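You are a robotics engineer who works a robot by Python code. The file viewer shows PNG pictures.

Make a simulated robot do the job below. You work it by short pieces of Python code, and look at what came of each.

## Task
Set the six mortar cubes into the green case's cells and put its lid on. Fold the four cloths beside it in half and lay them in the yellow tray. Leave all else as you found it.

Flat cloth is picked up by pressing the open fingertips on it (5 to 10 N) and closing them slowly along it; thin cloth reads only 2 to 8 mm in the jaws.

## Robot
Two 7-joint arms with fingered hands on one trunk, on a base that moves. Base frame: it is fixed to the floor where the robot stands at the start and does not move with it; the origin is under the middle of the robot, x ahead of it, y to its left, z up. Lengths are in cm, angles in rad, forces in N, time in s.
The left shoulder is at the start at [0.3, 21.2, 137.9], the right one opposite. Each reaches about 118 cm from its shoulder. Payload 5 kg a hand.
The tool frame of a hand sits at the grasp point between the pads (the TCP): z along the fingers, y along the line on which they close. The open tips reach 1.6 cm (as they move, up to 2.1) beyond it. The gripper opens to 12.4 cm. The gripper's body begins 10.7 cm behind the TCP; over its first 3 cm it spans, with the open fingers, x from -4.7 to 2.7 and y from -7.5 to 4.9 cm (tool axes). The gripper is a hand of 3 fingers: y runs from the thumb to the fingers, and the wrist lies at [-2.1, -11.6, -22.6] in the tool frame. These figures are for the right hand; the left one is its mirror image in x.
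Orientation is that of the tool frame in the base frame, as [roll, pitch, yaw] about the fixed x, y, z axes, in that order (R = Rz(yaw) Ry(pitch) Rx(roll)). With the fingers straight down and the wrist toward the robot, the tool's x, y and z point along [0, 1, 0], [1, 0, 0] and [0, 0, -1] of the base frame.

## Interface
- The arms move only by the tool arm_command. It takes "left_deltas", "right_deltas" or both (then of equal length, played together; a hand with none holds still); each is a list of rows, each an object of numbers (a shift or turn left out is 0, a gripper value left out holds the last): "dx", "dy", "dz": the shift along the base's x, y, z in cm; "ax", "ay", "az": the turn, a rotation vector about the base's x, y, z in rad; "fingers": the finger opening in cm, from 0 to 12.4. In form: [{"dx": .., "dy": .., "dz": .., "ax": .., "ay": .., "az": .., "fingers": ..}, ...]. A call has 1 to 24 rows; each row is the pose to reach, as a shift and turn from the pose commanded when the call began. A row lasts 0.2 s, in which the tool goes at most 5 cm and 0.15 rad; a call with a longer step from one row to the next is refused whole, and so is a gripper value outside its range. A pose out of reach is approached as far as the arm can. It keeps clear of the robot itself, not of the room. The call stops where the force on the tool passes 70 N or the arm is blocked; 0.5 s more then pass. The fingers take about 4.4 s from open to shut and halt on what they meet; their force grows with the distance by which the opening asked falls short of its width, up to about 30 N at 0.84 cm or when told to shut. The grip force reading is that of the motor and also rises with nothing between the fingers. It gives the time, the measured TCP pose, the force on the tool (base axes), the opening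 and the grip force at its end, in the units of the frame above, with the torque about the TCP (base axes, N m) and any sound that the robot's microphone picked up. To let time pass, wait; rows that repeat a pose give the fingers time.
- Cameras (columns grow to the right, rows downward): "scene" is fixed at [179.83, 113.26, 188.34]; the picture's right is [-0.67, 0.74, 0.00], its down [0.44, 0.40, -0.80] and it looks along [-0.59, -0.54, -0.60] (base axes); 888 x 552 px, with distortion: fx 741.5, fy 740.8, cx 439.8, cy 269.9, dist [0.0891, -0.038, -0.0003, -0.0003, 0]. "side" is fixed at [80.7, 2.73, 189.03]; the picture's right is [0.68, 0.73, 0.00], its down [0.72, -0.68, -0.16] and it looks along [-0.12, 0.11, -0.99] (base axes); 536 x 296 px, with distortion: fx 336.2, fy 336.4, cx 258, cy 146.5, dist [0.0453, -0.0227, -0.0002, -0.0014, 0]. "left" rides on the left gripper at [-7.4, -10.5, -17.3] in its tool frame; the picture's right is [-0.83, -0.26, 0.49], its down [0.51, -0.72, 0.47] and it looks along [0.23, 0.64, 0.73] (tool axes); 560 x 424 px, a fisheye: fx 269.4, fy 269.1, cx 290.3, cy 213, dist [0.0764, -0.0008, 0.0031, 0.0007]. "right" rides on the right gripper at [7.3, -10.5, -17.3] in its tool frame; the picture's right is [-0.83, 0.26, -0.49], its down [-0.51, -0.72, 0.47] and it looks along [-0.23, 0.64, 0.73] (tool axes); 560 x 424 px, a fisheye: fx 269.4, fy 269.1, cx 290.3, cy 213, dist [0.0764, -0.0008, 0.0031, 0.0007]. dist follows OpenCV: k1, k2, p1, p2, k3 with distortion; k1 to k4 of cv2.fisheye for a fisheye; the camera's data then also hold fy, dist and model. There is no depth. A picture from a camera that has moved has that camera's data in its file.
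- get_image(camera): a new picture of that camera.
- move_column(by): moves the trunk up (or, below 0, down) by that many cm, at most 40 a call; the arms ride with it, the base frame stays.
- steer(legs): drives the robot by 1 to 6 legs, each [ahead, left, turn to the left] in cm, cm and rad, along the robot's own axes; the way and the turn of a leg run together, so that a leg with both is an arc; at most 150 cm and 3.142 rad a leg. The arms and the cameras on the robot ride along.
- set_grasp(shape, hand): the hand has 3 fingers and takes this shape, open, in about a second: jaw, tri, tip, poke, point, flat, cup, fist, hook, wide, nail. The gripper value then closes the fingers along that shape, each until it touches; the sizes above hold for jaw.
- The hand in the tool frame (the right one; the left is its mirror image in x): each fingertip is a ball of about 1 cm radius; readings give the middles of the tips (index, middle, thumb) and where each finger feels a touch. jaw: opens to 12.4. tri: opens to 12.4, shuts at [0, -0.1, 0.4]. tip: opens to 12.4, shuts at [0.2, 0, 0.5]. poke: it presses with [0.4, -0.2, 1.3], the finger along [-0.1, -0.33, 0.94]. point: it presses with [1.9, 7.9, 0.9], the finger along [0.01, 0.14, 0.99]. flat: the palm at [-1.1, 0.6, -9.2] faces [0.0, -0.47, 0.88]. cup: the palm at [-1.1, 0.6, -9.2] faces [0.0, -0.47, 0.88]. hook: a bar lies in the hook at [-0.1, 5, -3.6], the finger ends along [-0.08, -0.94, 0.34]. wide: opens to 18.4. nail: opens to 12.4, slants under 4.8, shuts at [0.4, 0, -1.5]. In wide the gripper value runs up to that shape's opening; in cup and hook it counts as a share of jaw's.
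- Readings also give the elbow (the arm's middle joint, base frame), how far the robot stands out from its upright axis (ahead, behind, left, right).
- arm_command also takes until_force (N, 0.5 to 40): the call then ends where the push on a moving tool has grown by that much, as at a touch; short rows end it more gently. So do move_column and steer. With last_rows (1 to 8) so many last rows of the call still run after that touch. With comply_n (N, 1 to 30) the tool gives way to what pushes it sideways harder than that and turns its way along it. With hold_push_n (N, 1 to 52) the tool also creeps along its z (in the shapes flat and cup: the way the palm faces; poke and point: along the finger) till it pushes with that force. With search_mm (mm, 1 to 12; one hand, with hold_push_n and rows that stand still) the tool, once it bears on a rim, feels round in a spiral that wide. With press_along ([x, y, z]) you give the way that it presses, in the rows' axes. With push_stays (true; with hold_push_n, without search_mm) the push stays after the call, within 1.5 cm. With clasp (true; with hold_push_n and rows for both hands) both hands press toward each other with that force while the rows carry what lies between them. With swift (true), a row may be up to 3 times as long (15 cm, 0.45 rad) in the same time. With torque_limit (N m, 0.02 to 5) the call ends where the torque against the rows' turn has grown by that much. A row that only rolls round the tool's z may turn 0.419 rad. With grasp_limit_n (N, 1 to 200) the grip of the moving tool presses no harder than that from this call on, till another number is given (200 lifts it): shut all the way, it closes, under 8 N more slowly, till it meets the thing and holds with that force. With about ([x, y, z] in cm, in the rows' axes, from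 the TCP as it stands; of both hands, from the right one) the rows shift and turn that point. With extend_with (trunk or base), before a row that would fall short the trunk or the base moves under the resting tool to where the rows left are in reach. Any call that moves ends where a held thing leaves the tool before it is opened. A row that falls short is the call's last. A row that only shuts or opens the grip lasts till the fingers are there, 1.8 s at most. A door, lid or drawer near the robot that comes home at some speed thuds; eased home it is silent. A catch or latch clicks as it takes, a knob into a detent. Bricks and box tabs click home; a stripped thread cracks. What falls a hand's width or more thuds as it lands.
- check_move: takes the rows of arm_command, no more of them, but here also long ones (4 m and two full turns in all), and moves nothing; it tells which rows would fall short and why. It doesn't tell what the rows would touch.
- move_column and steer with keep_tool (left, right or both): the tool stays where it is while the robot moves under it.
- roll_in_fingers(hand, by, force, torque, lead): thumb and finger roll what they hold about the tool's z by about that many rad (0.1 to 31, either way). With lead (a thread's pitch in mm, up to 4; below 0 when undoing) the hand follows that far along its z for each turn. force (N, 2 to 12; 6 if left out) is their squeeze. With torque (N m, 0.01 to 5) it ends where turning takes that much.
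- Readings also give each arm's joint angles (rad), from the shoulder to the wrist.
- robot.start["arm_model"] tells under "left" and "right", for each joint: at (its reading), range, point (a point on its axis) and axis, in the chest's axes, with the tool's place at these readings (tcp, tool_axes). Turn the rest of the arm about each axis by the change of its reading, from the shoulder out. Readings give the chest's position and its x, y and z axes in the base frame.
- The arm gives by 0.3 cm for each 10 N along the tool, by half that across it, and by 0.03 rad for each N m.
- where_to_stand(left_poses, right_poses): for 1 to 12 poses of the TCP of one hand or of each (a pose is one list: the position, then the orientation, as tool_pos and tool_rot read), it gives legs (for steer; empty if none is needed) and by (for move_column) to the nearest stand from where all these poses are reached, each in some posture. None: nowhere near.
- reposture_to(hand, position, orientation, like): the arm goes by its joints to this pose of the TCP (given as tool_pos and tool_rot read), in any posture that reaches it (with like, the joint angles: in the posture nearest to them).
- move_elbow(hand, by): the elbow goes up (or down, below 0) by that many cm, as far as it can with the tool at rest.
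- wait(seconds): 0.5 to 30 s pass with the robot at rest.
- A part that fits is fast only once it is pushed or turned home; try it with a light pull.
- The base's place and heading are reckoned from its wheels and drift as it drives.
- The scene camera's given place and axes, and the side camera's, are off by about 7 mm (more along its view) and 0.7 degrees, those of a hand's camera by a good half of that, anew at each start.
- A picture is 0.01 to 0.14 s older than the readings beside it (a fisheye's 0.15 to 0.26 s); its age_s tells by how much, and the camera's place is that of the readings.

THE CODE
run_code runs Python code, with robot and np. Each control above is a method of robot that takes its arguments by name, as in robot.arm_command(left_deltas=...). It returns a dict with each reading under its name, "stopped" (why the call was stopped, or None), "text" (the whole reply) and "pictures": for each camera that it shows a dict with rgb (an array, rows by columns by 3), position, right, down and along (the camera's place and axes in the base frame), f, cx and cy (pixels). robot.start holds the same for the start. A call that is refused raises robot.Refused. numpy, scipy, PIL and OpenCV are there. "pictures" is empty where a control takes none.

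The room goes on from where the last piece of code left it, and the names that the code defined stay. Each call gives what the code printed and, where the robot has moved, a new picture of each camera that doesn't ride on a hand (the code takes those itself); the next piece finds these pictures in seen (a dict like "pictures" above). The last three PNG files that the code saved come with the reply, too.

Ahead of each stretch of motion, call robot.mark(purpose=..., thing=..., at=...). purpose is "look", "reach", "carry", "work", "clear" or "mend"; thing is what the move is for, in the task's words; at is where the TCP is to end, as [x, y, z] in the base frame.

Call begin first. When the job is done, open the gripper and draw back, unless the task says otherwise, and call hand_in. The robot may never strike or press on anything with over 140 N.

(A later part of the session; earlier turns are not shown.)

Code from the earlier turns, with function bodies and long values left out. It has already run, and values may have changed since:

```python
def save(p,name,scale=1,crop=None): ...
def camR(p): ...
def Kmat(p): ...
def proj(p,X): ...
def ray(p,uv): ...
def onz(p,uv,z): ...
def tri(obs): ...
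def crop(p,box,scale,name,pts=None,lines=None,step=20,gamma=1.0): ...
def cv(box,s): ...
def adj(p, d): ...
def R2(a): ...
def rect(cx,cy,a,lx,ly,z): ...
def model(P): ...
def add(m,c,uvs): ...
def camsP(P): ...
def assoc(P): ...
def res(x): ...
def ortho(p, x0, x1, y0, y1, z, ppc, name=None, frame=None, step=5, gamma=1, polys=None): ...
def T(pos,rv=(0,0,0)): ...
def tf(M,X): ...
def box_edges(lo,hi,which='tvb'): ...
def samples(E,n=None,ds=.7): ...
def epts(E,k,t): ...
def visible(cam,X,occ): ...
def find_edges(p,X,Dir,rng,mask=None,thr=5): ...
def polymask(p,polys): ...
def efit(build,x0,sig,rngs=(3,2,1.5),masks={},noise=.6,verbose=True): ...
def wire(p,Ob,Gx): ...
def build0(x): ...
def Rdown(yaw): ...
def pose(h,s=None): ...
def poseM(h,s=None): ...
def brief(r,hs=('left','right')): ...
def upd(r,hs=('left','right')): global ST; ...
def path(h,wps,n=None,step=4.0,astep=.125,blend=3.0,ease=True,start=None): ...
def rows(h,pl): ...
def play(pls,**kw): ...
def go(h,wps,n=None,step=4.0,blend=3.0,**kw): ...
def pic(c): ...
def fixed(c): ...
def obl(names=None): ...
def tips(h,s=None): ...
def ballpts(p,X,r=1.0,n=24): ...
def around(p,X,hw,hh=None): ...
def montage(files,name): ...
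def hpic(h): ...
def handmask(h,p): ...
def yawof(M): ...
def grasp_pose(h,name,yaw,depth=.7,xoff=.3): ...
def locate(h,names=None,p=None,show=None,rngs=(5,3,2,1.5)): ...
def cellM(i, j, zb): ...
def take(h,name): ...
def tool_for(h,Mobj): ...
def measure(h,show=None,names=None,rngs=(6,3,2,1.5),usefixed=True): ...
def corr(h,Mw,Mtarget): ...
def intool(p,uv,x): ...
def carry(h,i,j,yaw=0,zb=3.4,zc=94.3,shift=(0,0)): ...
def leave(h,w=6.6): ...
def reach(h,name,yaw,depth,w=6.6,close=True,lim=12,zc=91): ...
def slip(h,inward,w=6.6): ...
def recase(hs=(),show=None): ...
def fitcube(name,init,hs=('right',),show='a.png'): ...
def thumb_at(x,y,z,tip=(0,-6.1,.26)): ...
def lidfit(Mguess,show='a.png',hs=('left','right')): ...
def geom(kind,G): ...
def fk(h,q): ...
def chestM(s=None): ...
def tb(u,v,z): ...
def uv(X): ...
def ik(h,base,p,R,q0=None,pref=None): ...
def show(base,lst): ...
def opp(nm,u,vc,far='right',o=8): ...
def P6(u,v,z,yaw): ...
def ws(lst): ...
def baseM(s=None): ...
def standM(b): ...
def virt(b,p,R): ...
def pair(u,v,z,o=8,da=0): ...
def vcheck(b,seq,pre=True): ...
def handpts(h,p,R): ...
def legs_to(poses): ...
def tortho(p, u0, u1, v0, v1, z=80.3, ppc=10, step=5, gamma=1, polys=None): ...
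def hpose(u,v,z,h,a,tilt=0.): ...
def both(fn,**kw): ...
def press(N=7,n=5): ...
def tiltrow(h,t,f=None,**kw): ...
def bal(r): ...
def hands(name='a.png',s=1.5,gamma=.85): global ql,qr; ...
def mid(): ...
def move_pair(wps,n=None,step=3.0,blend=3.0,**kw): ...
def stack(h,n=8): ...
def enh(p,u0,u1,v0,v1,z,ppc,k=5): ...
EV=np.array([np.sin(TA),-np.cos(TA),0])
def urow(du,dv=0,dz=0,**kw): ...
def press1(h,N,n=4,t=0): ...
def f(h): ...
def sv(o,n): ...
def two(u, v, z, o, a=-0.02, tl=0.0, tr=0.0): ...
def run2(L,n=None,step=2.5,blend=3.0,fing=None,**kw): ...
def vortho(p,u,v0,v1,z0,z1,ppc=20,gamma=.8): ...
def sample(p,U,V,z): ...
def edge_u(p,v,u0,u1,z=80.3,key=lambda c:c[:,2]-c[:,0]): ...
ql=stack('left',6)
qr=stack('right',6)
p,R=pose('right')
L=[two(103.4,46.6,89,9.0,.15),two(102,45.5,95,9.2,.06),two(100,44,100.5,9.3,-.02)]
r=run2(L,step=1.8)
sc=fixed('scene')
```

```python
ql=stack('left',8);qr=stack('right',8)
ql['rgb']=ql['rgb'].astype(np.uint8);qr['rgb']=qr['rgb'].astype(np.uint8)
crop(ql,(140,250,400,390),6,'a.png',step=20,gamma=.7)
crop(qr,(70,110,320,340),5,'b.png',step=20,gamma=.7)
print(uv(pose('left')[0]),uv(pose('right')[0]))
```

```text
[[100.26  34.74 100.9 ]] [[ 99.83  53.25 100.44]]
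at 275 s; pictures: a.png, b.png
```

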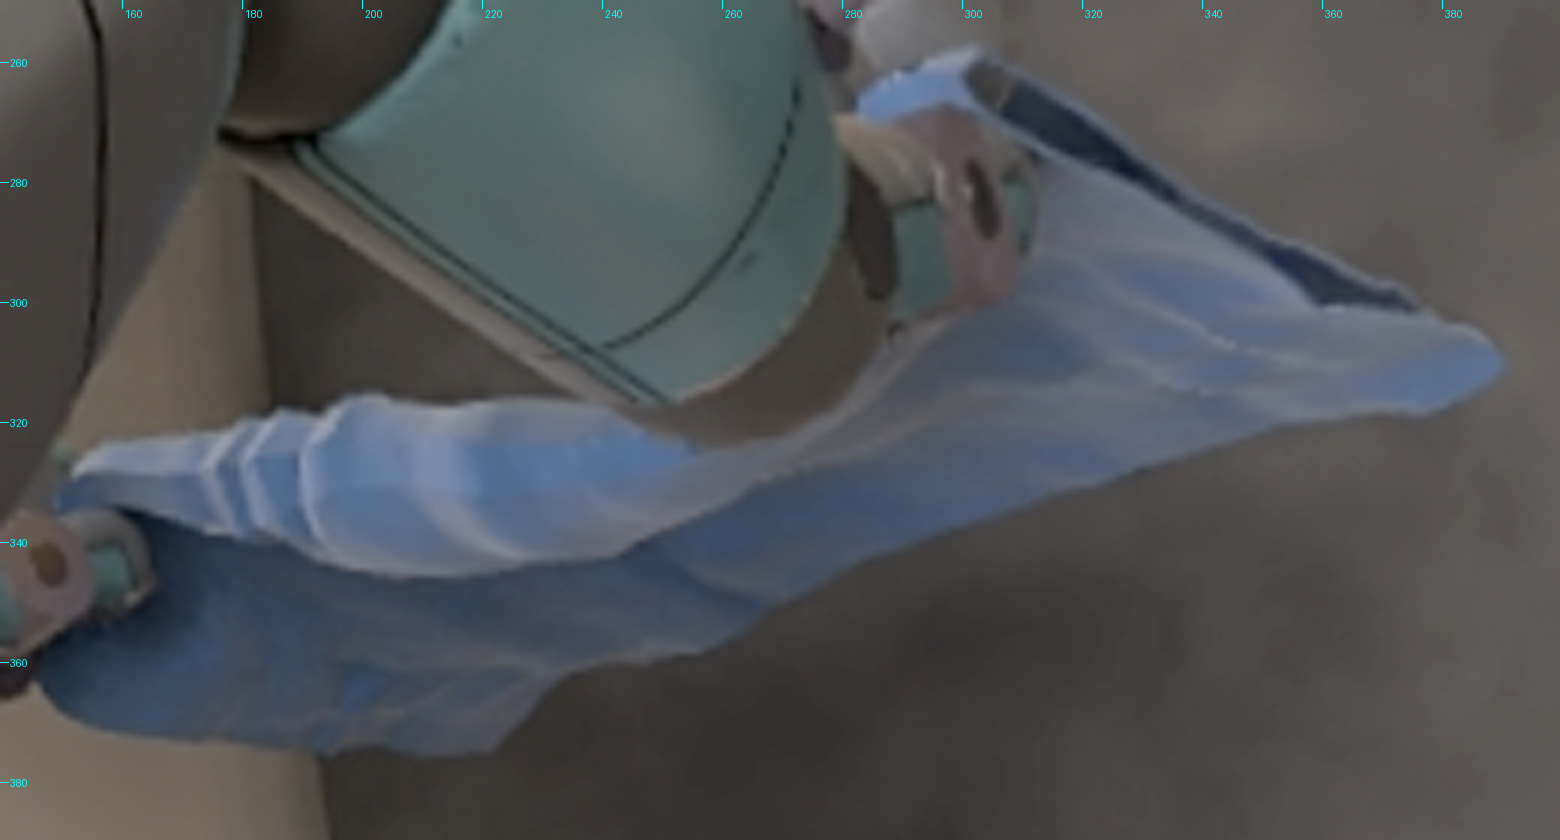

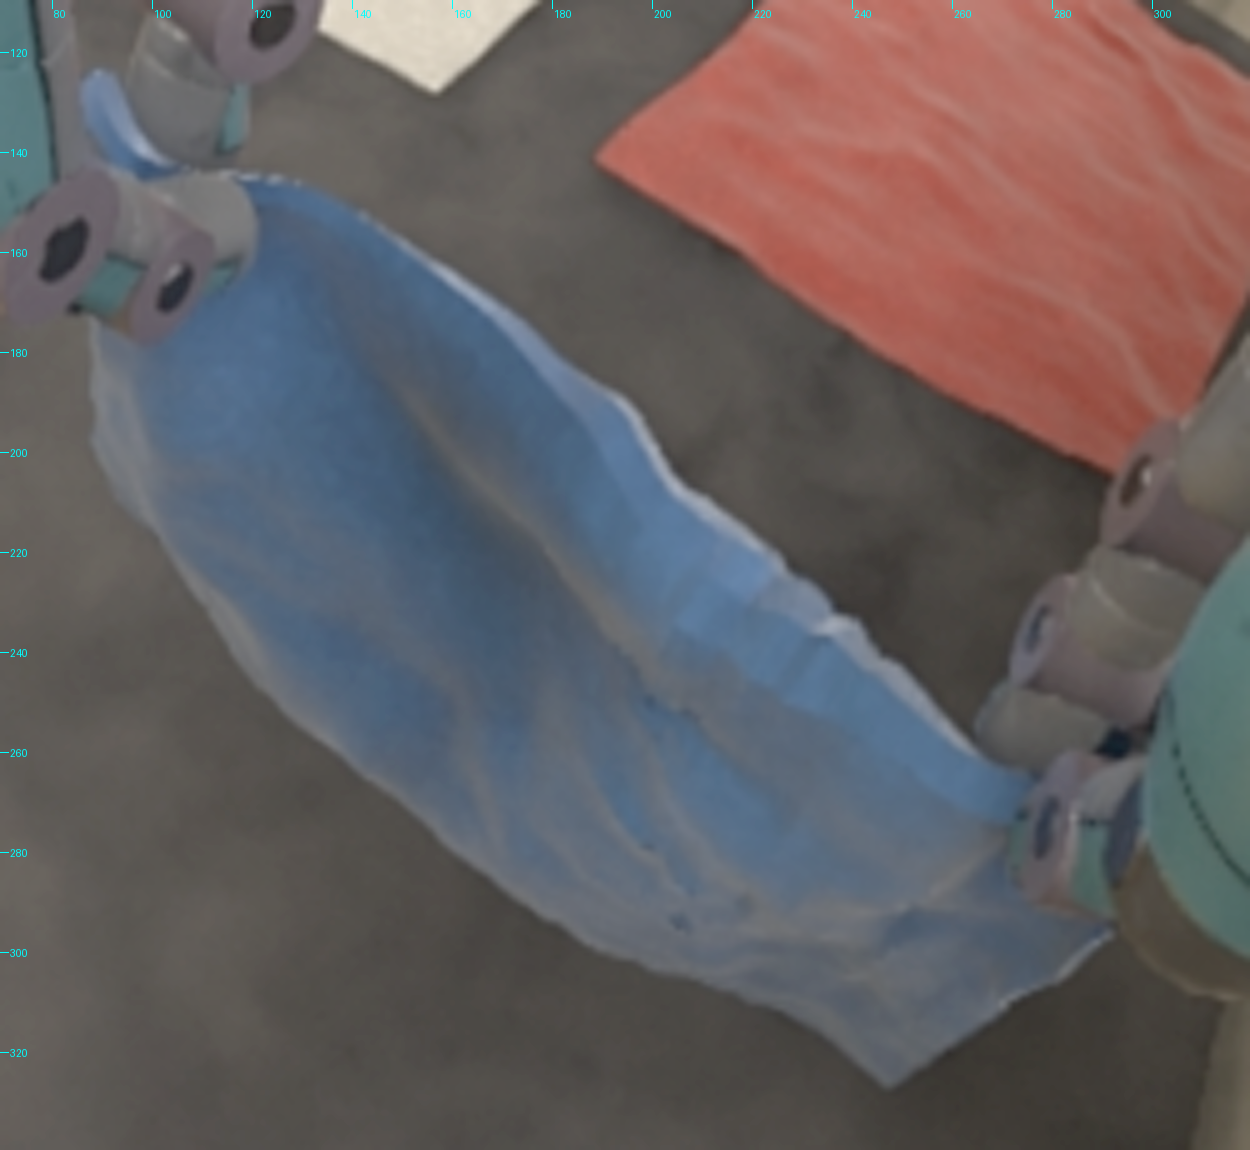

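```python
for nm,a,b in [('far',(222,375),(247,326)),('far2',(194,375),(247,326)),('near',(390,310),(88,198)),('near2',(390,310),(89,176)),('near3',(375,300),(89,190))]:
    X,e=tri([(ql,np.array(a,float)),(qr,np.array(b,float))]);print(nm,uv(X)[0].round(1),e)
```

```text
far [99.8 58.6 81. ] [array([ 4.8, -6.6]), array([ 8.6, -3.7])]
far2 [99.2 57.5 87.3] [array([  9.8, -14.6]), array([ 18.6, -10. ])]
near [102.6  30.1  84.1] [array([ 1.1, -2.9]), array([ 2.8, -0.1])]
near2 [103.5  29.9  87.9] [array([ 1. , -2.7]), array([2.5, 0. ])]
near3 [101.8  31.1  87.9] [array([ 0.3, -0.6]), array([0.6, 0. ])]
at 275 s; pictures: none, as the robot has not moved
```

```python
def low(w,dz):
    w['right']=(w['right'][0]-[0,0,dz],w['right'][1]);return w
robot.mark(purpose='carry',thing='blue cloth',at=[float(x) for x in two(47.6,29,83.1,9.8,.03)['left'][0]])
r=run2([low(two(95,41,104.8,9.5,-.02),.6),low(two(73,29.5,104.8,9.8,-.02),1.0),low(two(65.5,29,100.3,9.8,-.02),1.0)],step=3.0,blend=4)
if not r['stopped']:
    r=run2([low(two(61,29,95.8,9.8,-.01),1.0),low(two(56.5,29,91,9.8,0),.7),low(two(51.7,29,86.2,9.8,.02),.3),two(47.7,29,83.0,9.8,.03)],step=1.7,blend=2)
hands()
sv(tortho(ql,38,78,10,48,z=81,ppc=20,gamma=.8),'t1.png');sv(tortho(qr,38,78,10,48,z=81,ppc=20,gamma=.8),'t2.png');montage(['t1.png','t2.png'],'b.png')
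print(uv(pose('left')[0]),uv(pose('right')[0]))
```

```text
t 278.9 stopped None base [122.55, 72.19, -1.281]
  left [110.16, 27.3, 100.53] [-3.14, -0.003, -1.527] F [0.2, 0.0, -0.1] M [-0.03, 0.04, 0.0] w 0.42 ff 19.8 elb [162.69, 40.9, 115.5] q [1.173, 0.251, -1.382, 1.93, 1.271, -1.154, -0.255]
  right [111.05, 7.65, 99.26] [-3.138, 0.003, 1.616] F [0.8, 0.5, -0.5] M [-0.02, 0.09, 0.02] w 0.0 ff 19.9 elb [69.1, 37.0, 118.6] q [0.77, 1.033, -0.712, 1.794, 1.627, -1.222, -0.838]
  extra {"left joints allow a turn about the tool's z of": [2.967, -1.745], "right joints allow a turn about the tool's z of": [1.92, -2.618]}
t 283.4 stopped None base [122.55, 72.19, -1.281]
  left [91.97, 26.08, 83.43] [-3.14, 0.004, -1.473] F [0.2, 0.3, 0.4] M [-0.08, 0.01, 0.02] w 0.42 ff 20.4 elb [144.89, 41.21, 107.69] q [0.981, -0.103, -1.546, 1.461, 1.03, -0.958, -0.264]
  right [93.82, 6.56, 83.08] [-3.142, -0.002, 1.662] F [0.6, 0.0, -0.5] M [0.05, 0.05, 0.05] w 0.0 ff 20.6 elb [65.59, 42.49, 117.41] q [0.524, 1.1, -0.67, 1.464, 1.81, -1.148, -1.4]
  extra {"left joints allow a turn about the tool's z of": [1.222, -2.094], "right joints allow a turn about the tool's z of": [2.094, -2.094]}
[[47.44 19.22 83.43]] [[48.04 38.82 83.08]]
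at 283 s; pictures: scene, side, a.png, b.png
```

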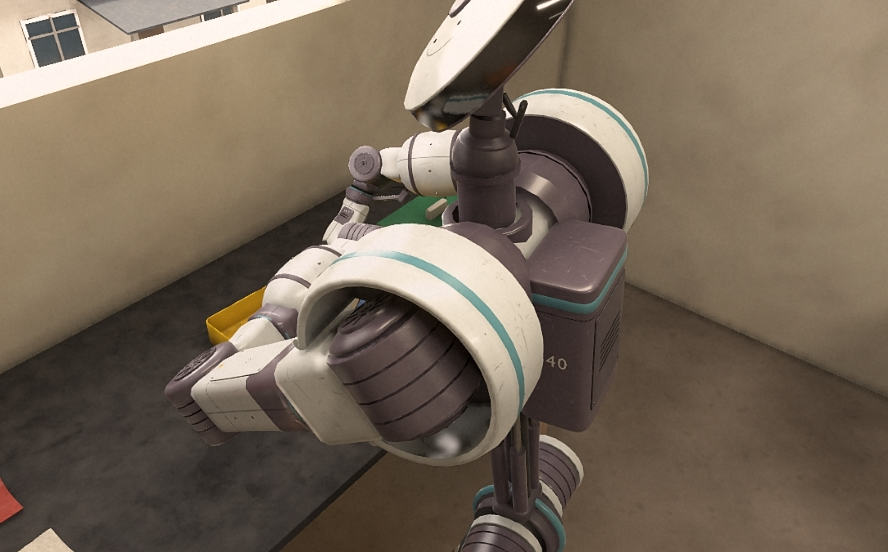

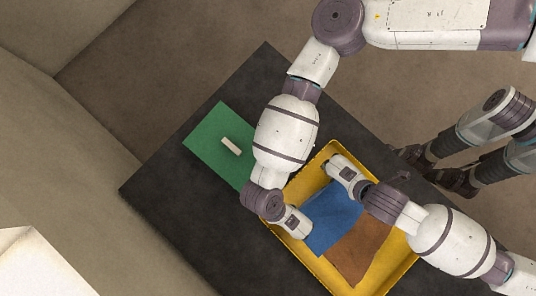

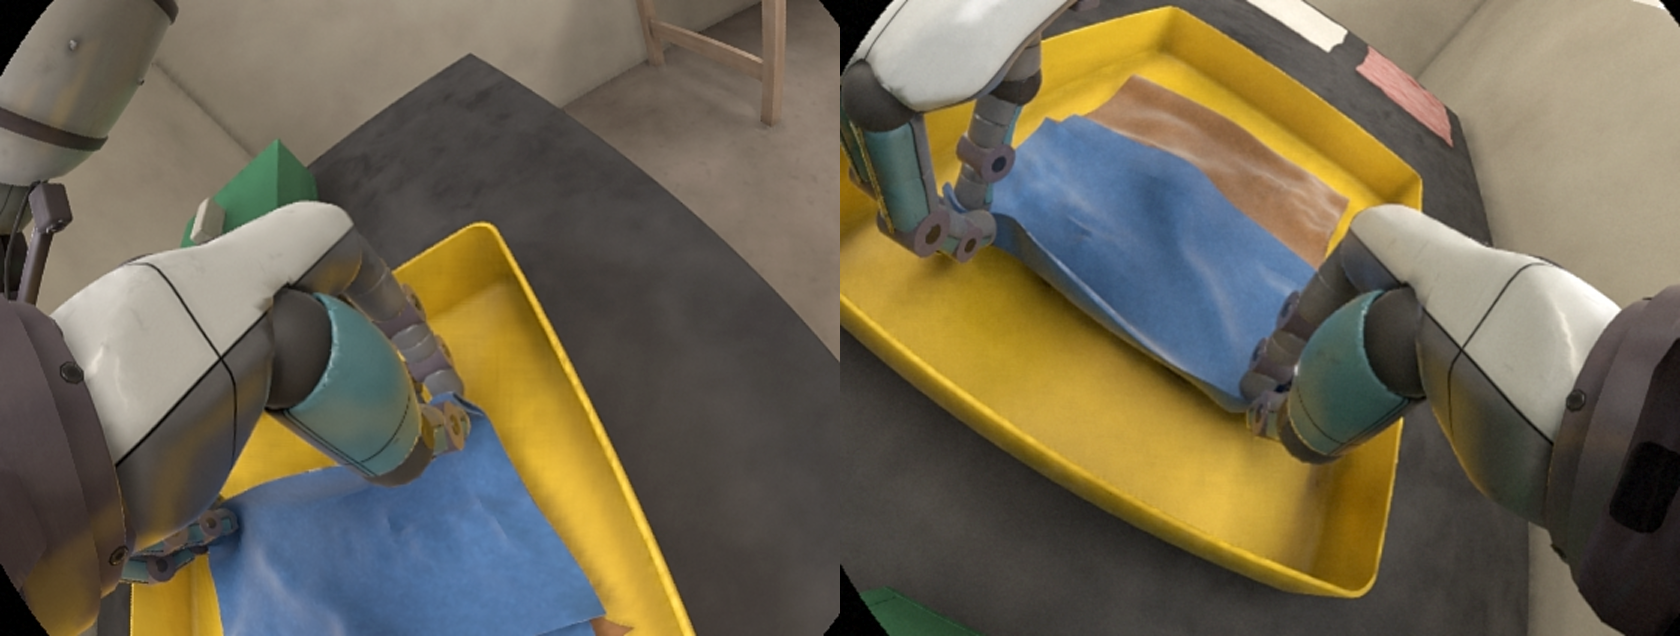

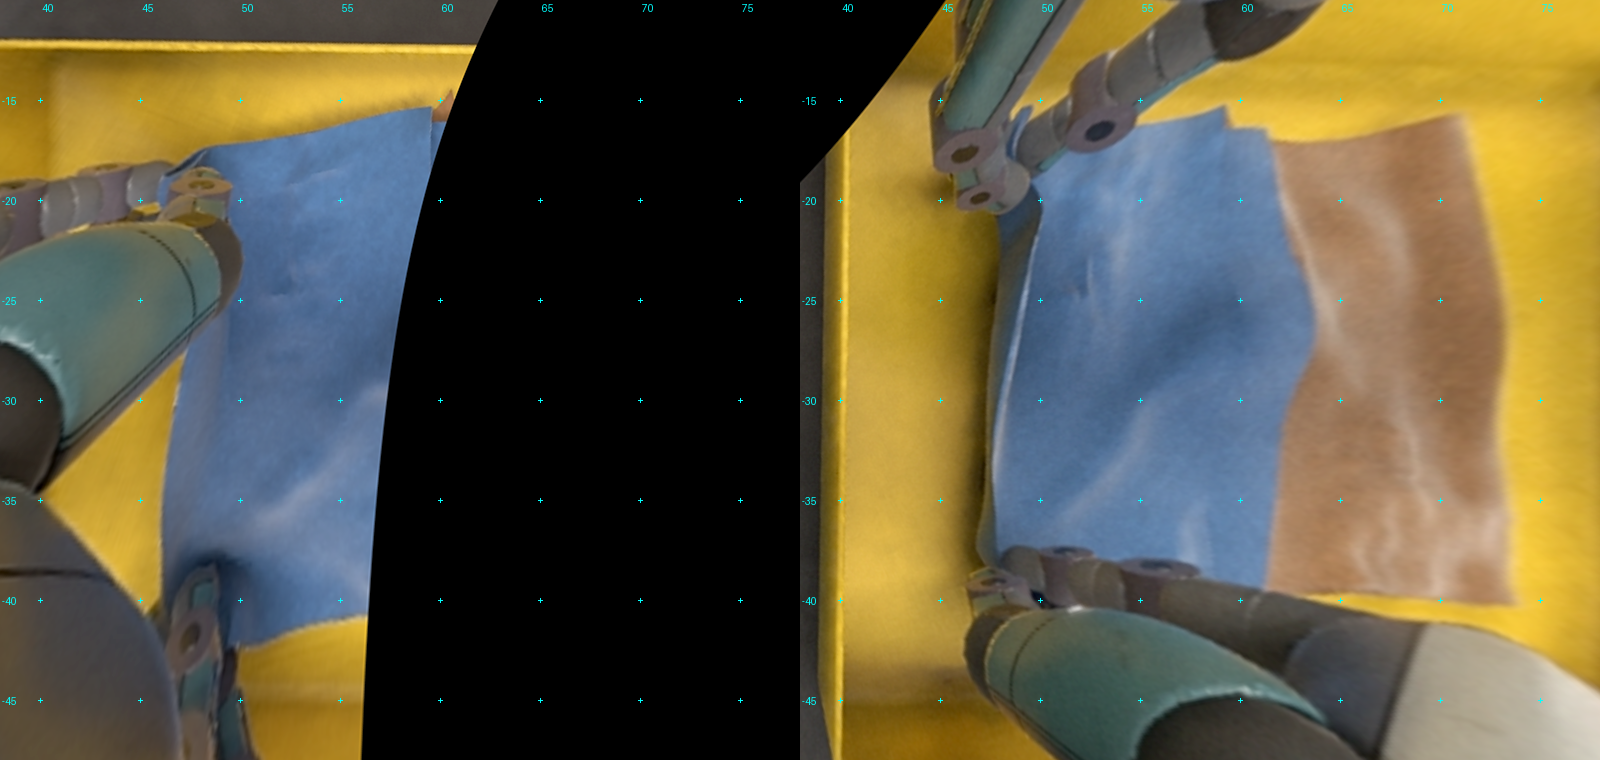

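```python
m=mid()
robot.mark(purpose='clear',thing='blue cloth',at=[float(x) for x in pose('left')[0]+[0,0,13]])
r=move_pair([(m[0],m[1],m[2]-.2,0,2.4),(m[0]-.7,m[1],m[2]+1.5,0,2.8),(m[0]-.7,m[1],m[2]+5,0,3.5),(m[0]+8,m[1],m[2]+13,0,5.5)],step=2.5,blend=1.5)
hands()
sv(tortho(ql,38,78,10,48,z=81,ppc=20,gamma=.8),'t1.png');sv(tortho(qr,38,78,10,48,z=81,ppc=20,gamma=.8),'t2.png');montage(['t1.png','t2.png'],'b.png')
print(uv([122.55,72.19,0]))
```

```text
t 287.3 stopped None base [122.55, 72.19, -1.281]
  left [99.87, 26.64, 96.41] [3.142, 0.0, -1.473] F [0.2, 0.2, -0.1] M [-0.03, 0.04, 0.0] w 5.26 ff 0.1 elb [153.71, 38.4, 113.6] q [1.145, 0.058, -1.466, 1.77, 1.136, -1.091, -0.14]
  right [101.71, 7.19, 96.04] [3.14, -0.002, 1.66] F [0.2, 0.0, -0.2] M [0.0, 0.0, 0.02] w 5.5 ff 0.2 elb [65.29, 40.51, 120.6] q [0.661, 1.138, -0.663, 1.703, 1.766, -1.216, -1.093]
  extra {"left joints allow a turn about the tool's z of": [2.094, -1.745], "right joints allow a turn about the tool's z of": [2.094, -2.269]}
[[ 80.92 -24.83   0.  ]]
at 287 s; pictures: scene, side, a.png, b.png
```

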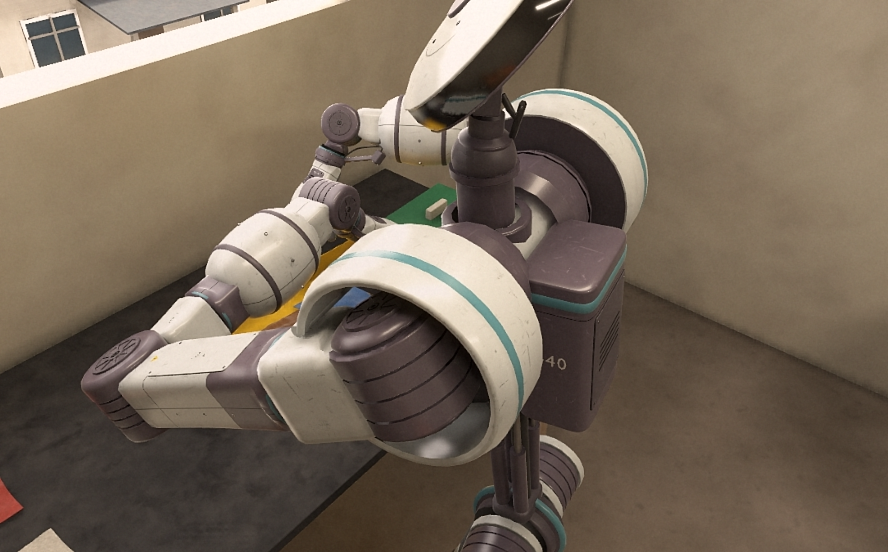

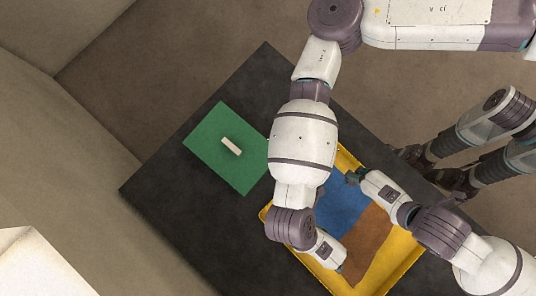

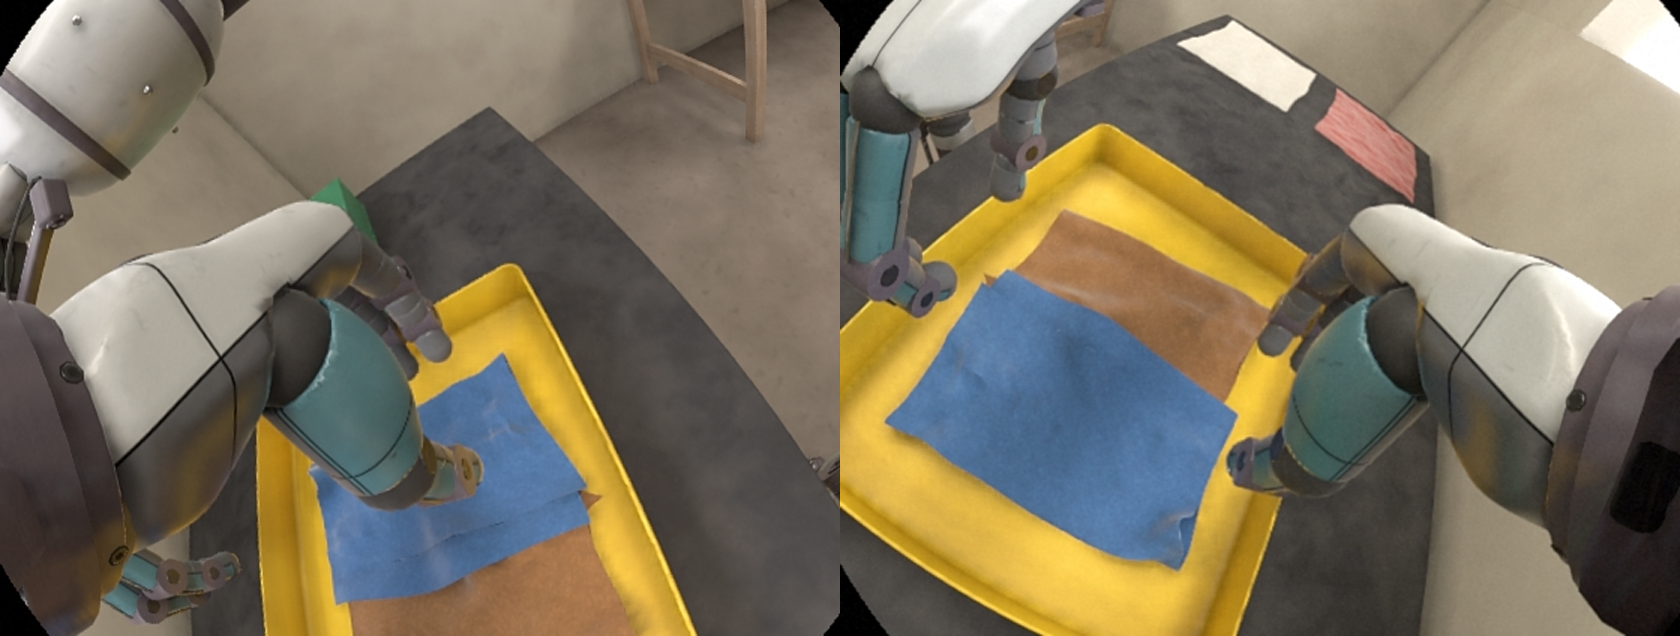

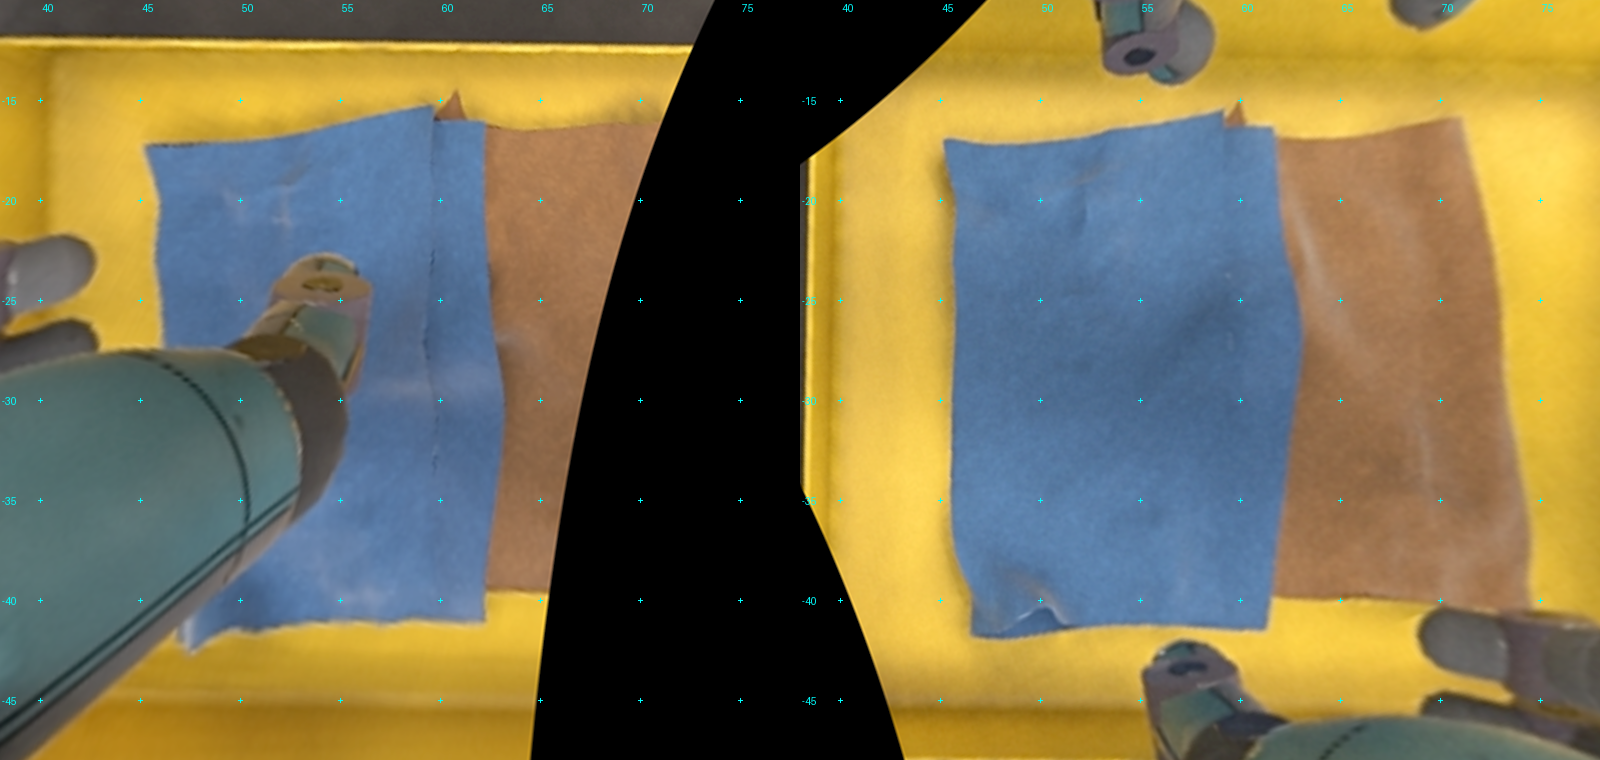

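```python
GL=hpose(80,12,93,'left',0);GR=hpose(79,34,96,'right',0)
robot.mark(purpose='look',thing='orange cloth',at=[float(x) for x in GL[0]])
r=run2([{'left':GL,'right':GR}],step=3.5,fing=[6.0])
ql=stack('left',8);qr=stack('right',8)
ql['rgb']=ql['rgb'].astype(np.uint8);qr['rgb']=qr['rgb'].astype(np.uint8)
crop(ql,(0,0,560,424),1.5,'t1.png',step=0);crop(qr,(0,0,560,424),1.5,'t2.png',step=0);montage(['t1.png','t2.png'],'a.png')
c=proj(ql,tb(68,20,81.5)[None])[0];print(c)
crop(ql,(int(c[0])-70,int(c[1])-55,int(c[0])+70,int(c[1])+55),9,'b.png',step=10,gamma=.7)
```

```text
t 289.8 stopped None base [122.55, 72.19, -1.281]
  left [124.03, 35.34, 93.02] [-3.138, -0.003, -1.508] F [-0.1, 0.1, 0.2] M [-0.02, -0.03, 0.0] w 5.78 ff 0.0 elb [176.01, 52.41, 115.21] q [1.089, 0.613, -1.475, 2.155, 1.232, -1.011, -0.349]
  right [124.37, 13.26, 95.98] [-3.138, 0.003, 1.635] F [0.8, -0.2, -0.4] M [0.02, 0.09, 0.02] w 5.95 ff 0.1 elb [76.01, 34.21, 113.31] q [0.792, 0.846, -0.824, 1.888, 1.4, -1.189, -0.604]
  extra {"left joints allow a turn about the tool's z of": [3.316, -2.094], "right joints allow a turn about the tool's z of": [2.094, -2.793]}
[258.62 247.57]
at 290 s; pictures: scene, side, a.png, b.png
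```

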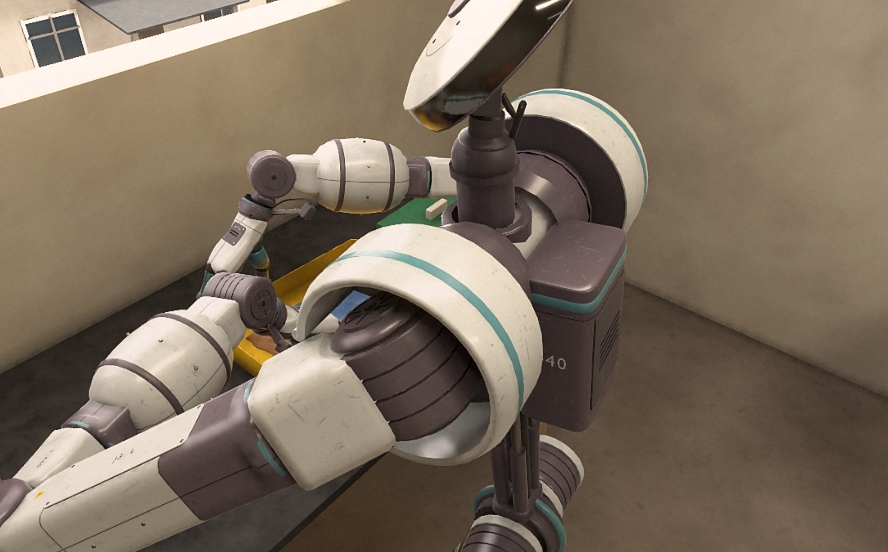

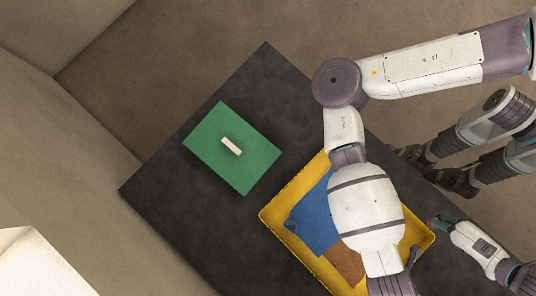

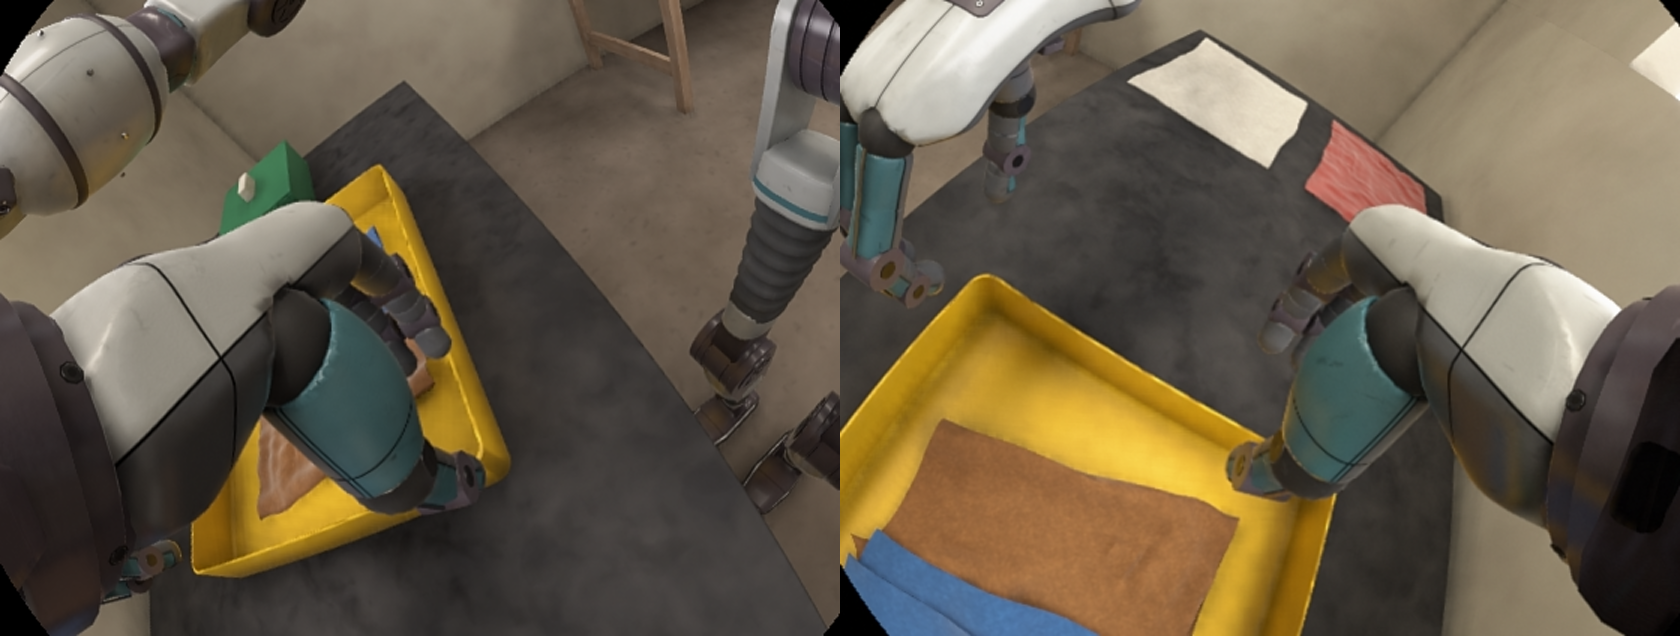

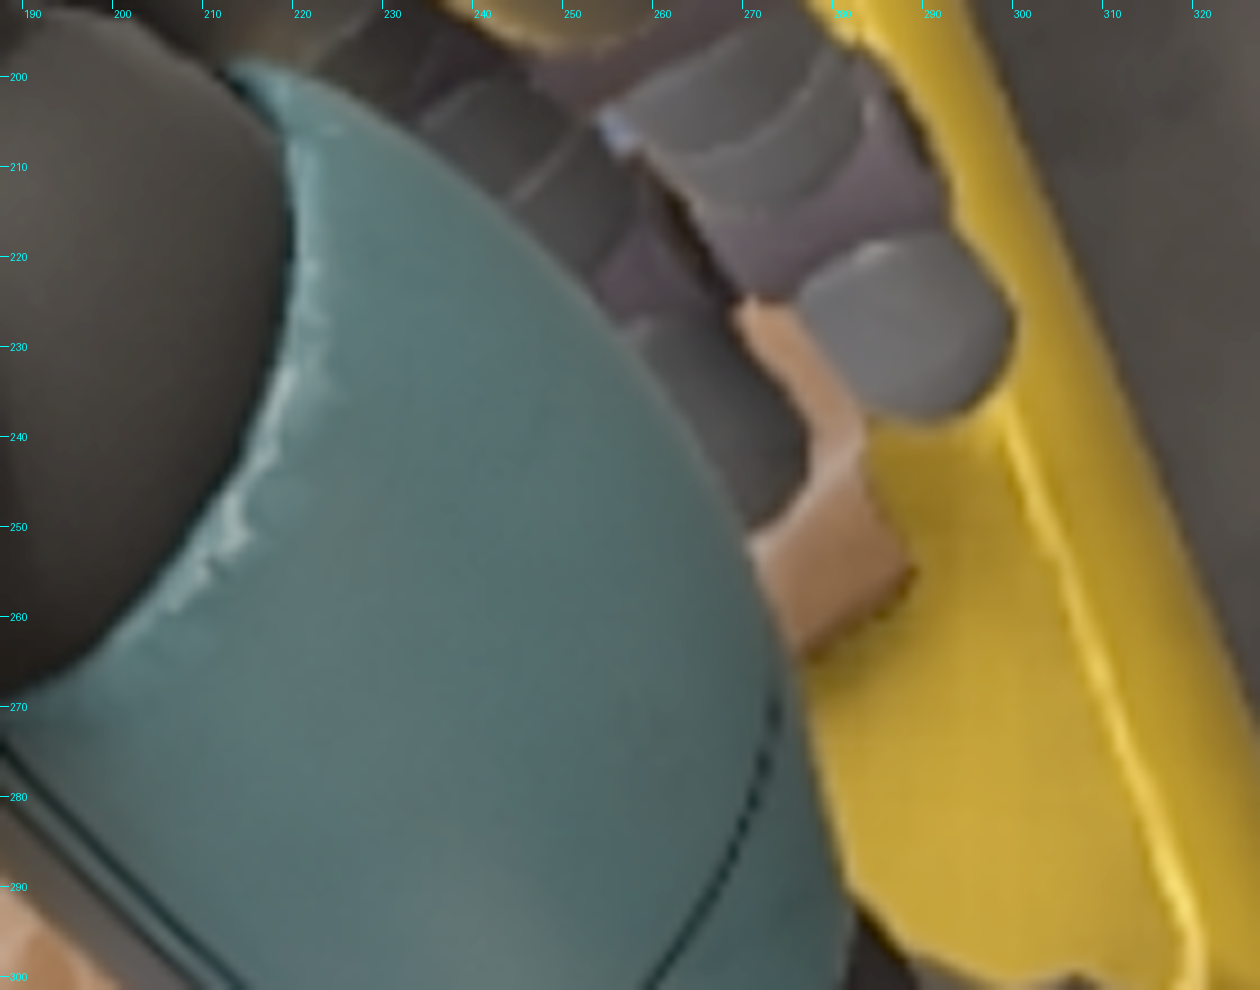

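```python
for nm,a,b in [('near fold end',(289,255),(69.5,280)),('far fold end',(173,346.5),(266,346))]:
    X,e=tri([(ql,np.array(a,float)),(qr,np.array(b,float))]);print(nm,uv(X)[0].round(1),e)
crop(qr,(0,260,280,424),5,'a.png',step=20,gamma=.9)
crop(ql,(150,260,250,360),8,'b.png',step=20,gamma=.8)
print(uv(ql['position']),uv(qr['position']))
```

```text
near fold end [71.3 16.1 81. ] [array([ 0.1, -0.3]), array([ 0.4, -0.1])]
far fold end [75.6 41.  80.1] [array([ 0.8, -1. ]), array([ 1.4, -0.7])]
[[ 90.28   5.07 110.08]] [[ 67.98  27.02 114.17]]
at 290 s; pictures: a.png, b.png
```

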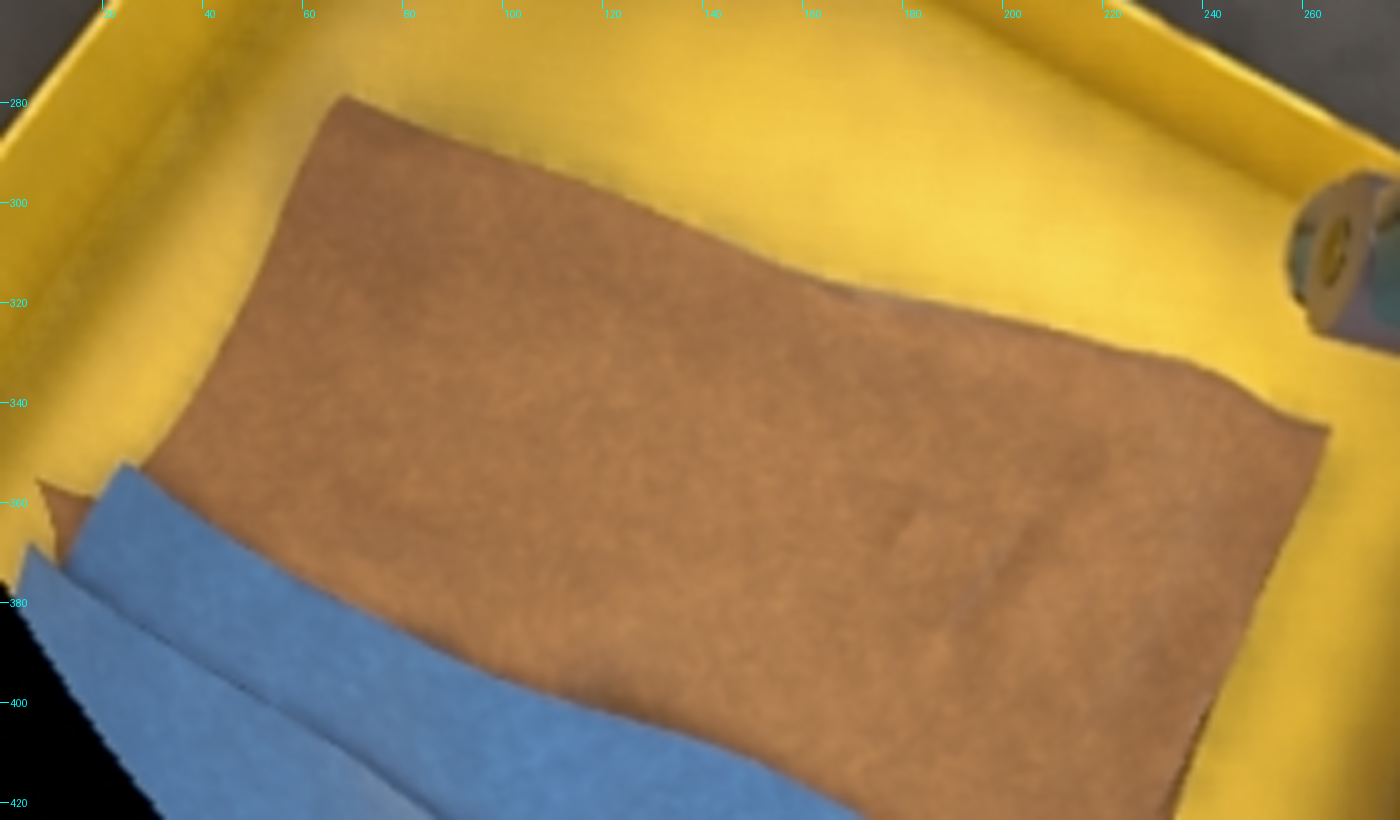

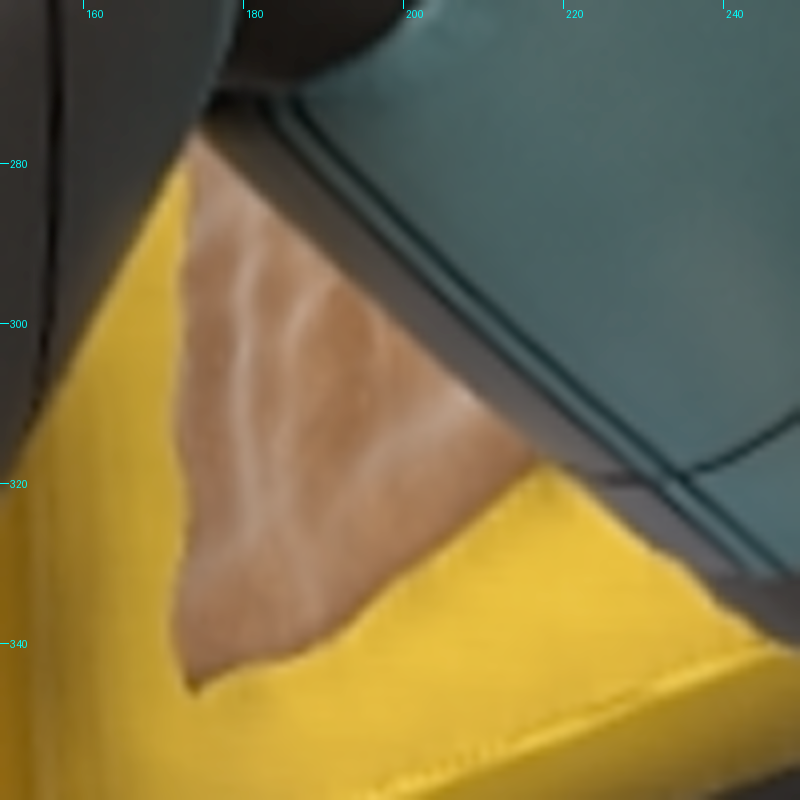

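```python
def vchk(b,seq):
    L={h:[virt(b,*two(*s)[h]) for s in seq] for h in('left','right')}
    r=robot.check_move(left_deltas=rows('left',L['left']),right_deltas=rows('right',L['right']))
    print(b,'\n  ',' | '.join(l for l in r['text'].split('\n') if 'fingertips at' not in l)[:700]);return r
seqW=[(139.5,14,92,10.3,0),(139.5,14,81,10.3,0),(139.5,14,104,10.3,0),(100,25,104,10.3,0),(58,28.5,104,10.3,0),(58,28.5,98,10.3,0),(74,28.5,84,10.3,0)]
for ub in (90,95,100,105):
    vchk((ub,-24.8,-1.345),seqW)
seqR=[(139.5,48.5,92,10.3,0),(139.5,48.5,80.8,10.3,0),(139.5,48.5,104,10.3,0)]
for ub in (120,124,128):
    vchk((ub,-24.8,-1.345),seqR)
seqT=[(100,28.5,104,10.3,0),(65,28.5,104,10.3,0),(47.5,28.5,84,10.3,0)]
for ub in (88,94,100):
    vchk((ub,-24.8,-1.345),seqT)
```

```text
(90, -24.8, -1.345) 
   every row is in reach
(95, -24.8, -1.345) 
   every row is in reach
(100, -24.8, -1.345) 
   every row is in reach
(105, -24.8, -1.345) 
   every row is in reach
(120, -24.8, -1.345) 
   right hand would fall short: row 2 (row 2: the arm is stretched; short by 0.6 cm and 0.0 rad; another posture of the arm reaches the last pose; with extend_with the robot looks for a place from which the rows are in reach)
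(124, -24.8, -1.345) 
   every row is in reach
(128, -24.8, -1.345) 
   every row is in reach
(88, -24.8, -1.345) 
   every row is in reach
(94, -24.8, -1.345) 
   every row is in reach
(100, -24.8, -1.345) 
   left hand would fall short: row 3 (row 3: joint 2 at its end (1 is at the shoulder); short by 6.7 cm and 0.0 rad; no clear posture reaches the last pose from here; it does with the base 0.0 cm ahead and -10.0 to the left; it does with the tool turned by [-0.192, 0.175, 0.0] rad about the base axes; with extend_with the robot looks for a place from which the rows are in reach)
at 290 s; pictures: scene, side
```

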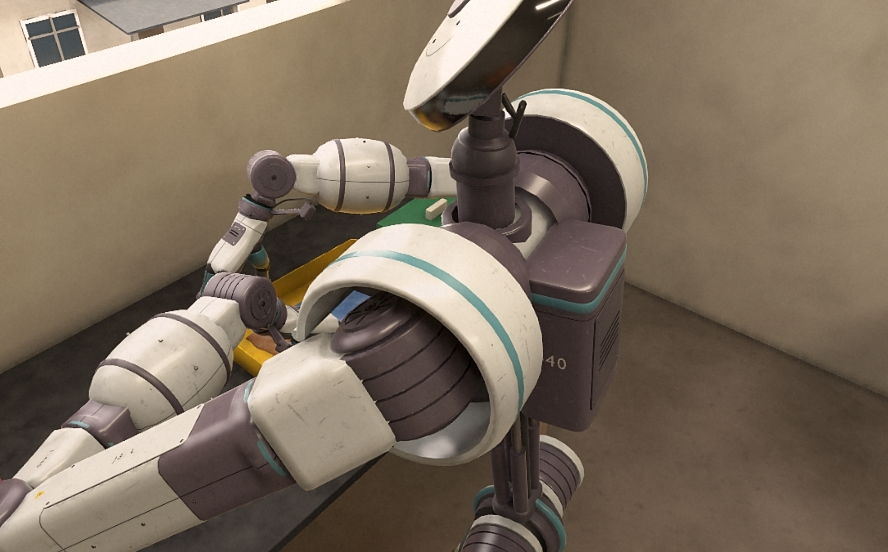

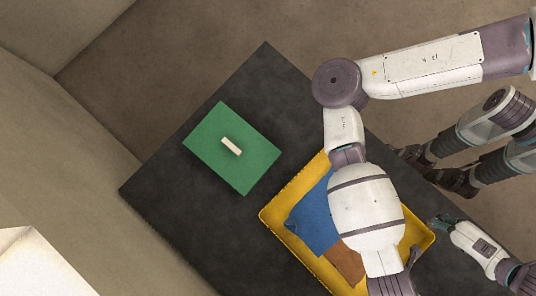

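```python
b=tb(93,-24.83,0);G=two(139.3,14.2,90,10,0,.006,.008)
robot.mark(purpose='reach',thing='white cloth',at=[float(x) for x in G['left'][0]])
legs=legs_to([(b[0],b[1],-1.281)]);print(legs)
r=robot.steer(legs=legs);upd(r)
if not r['stopped']:
    r=run2([two(125,16,94,10,0),G],step=4,blend=4,fing=[7.0,7.5])
hands()
sv(tortho(ql,116,162,-6,34,z=80.3,ppc=18),'t1.png');sv(tortho(qr,116,162,-6,34,z=80.3,ppc=18),'t2.png');montage(['t1.png','t2.png'],'b.png')
print(uv(pose('left')[0]),uv(pose('right')[0]))
```

```text
[[2.7, 11.77, 0.0]]
t 292.0 stopped None base [134.43, 73.31, -1.281]
  left [136.11, 36.28, 93.02] [-3.138, -0.003, -1.508] F [0.3, 0.5, 0.0] M [-0.07, 0.03, 0.04] w 5.78 ff 0.1 elb [187.98, 53.31, 115.18] q [1.089, 0.611, -1.475, 2.154, 1.232, -1.011, -0.349]
  right [136.42, 14.19, 96.0] [-3.136, 0.003, 1.634] F [0.6, -0.1, -0.8] M [0.04, 0.02, 0.03] w 5.95 ff 0.1 elb [87.99, 35.11, 113.3] q [0.792, 0.846, -0.824, 1.888, 1.398, -1.187, -0.602]
t 295.4 stopped None base [134.43, 73.32, -1.281]
  left [182.6, 46.9, 90.54] [-3.137, -0.003, -1.508] F [-0.2, 0.5, 0.7] M [-0.09, -0.07, 0.02] w 7.39 ff 0.0 elb [201.81, 85.0, 131.9] q [0.942, 1.433, -1.326, 1.951, 1.995, -1.04, -1.569]
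  right [183.93, 26.89, 90.36] [-3.136, 0.009, 1.637] F [0.6, -0.1, -0.4] M [0.02, 0.06, 0.03] w 7.3 ff 0.1 elb [129.3, 32.39, 108.49] q [0.988, -0.03, -1.171, 1.333, 0.911, -1.098, -0.218]
  extra {"left joints allow a turn about the tool's z of": [2.269, -0.873], "right joints allow a turn about the tool's z of": [2.269, -1.396]}
[[139.22   4.26  90.54]] [[139.27  24.31  90.36]]
at 295 s; pictures: scene, side, a.png, b.png
```

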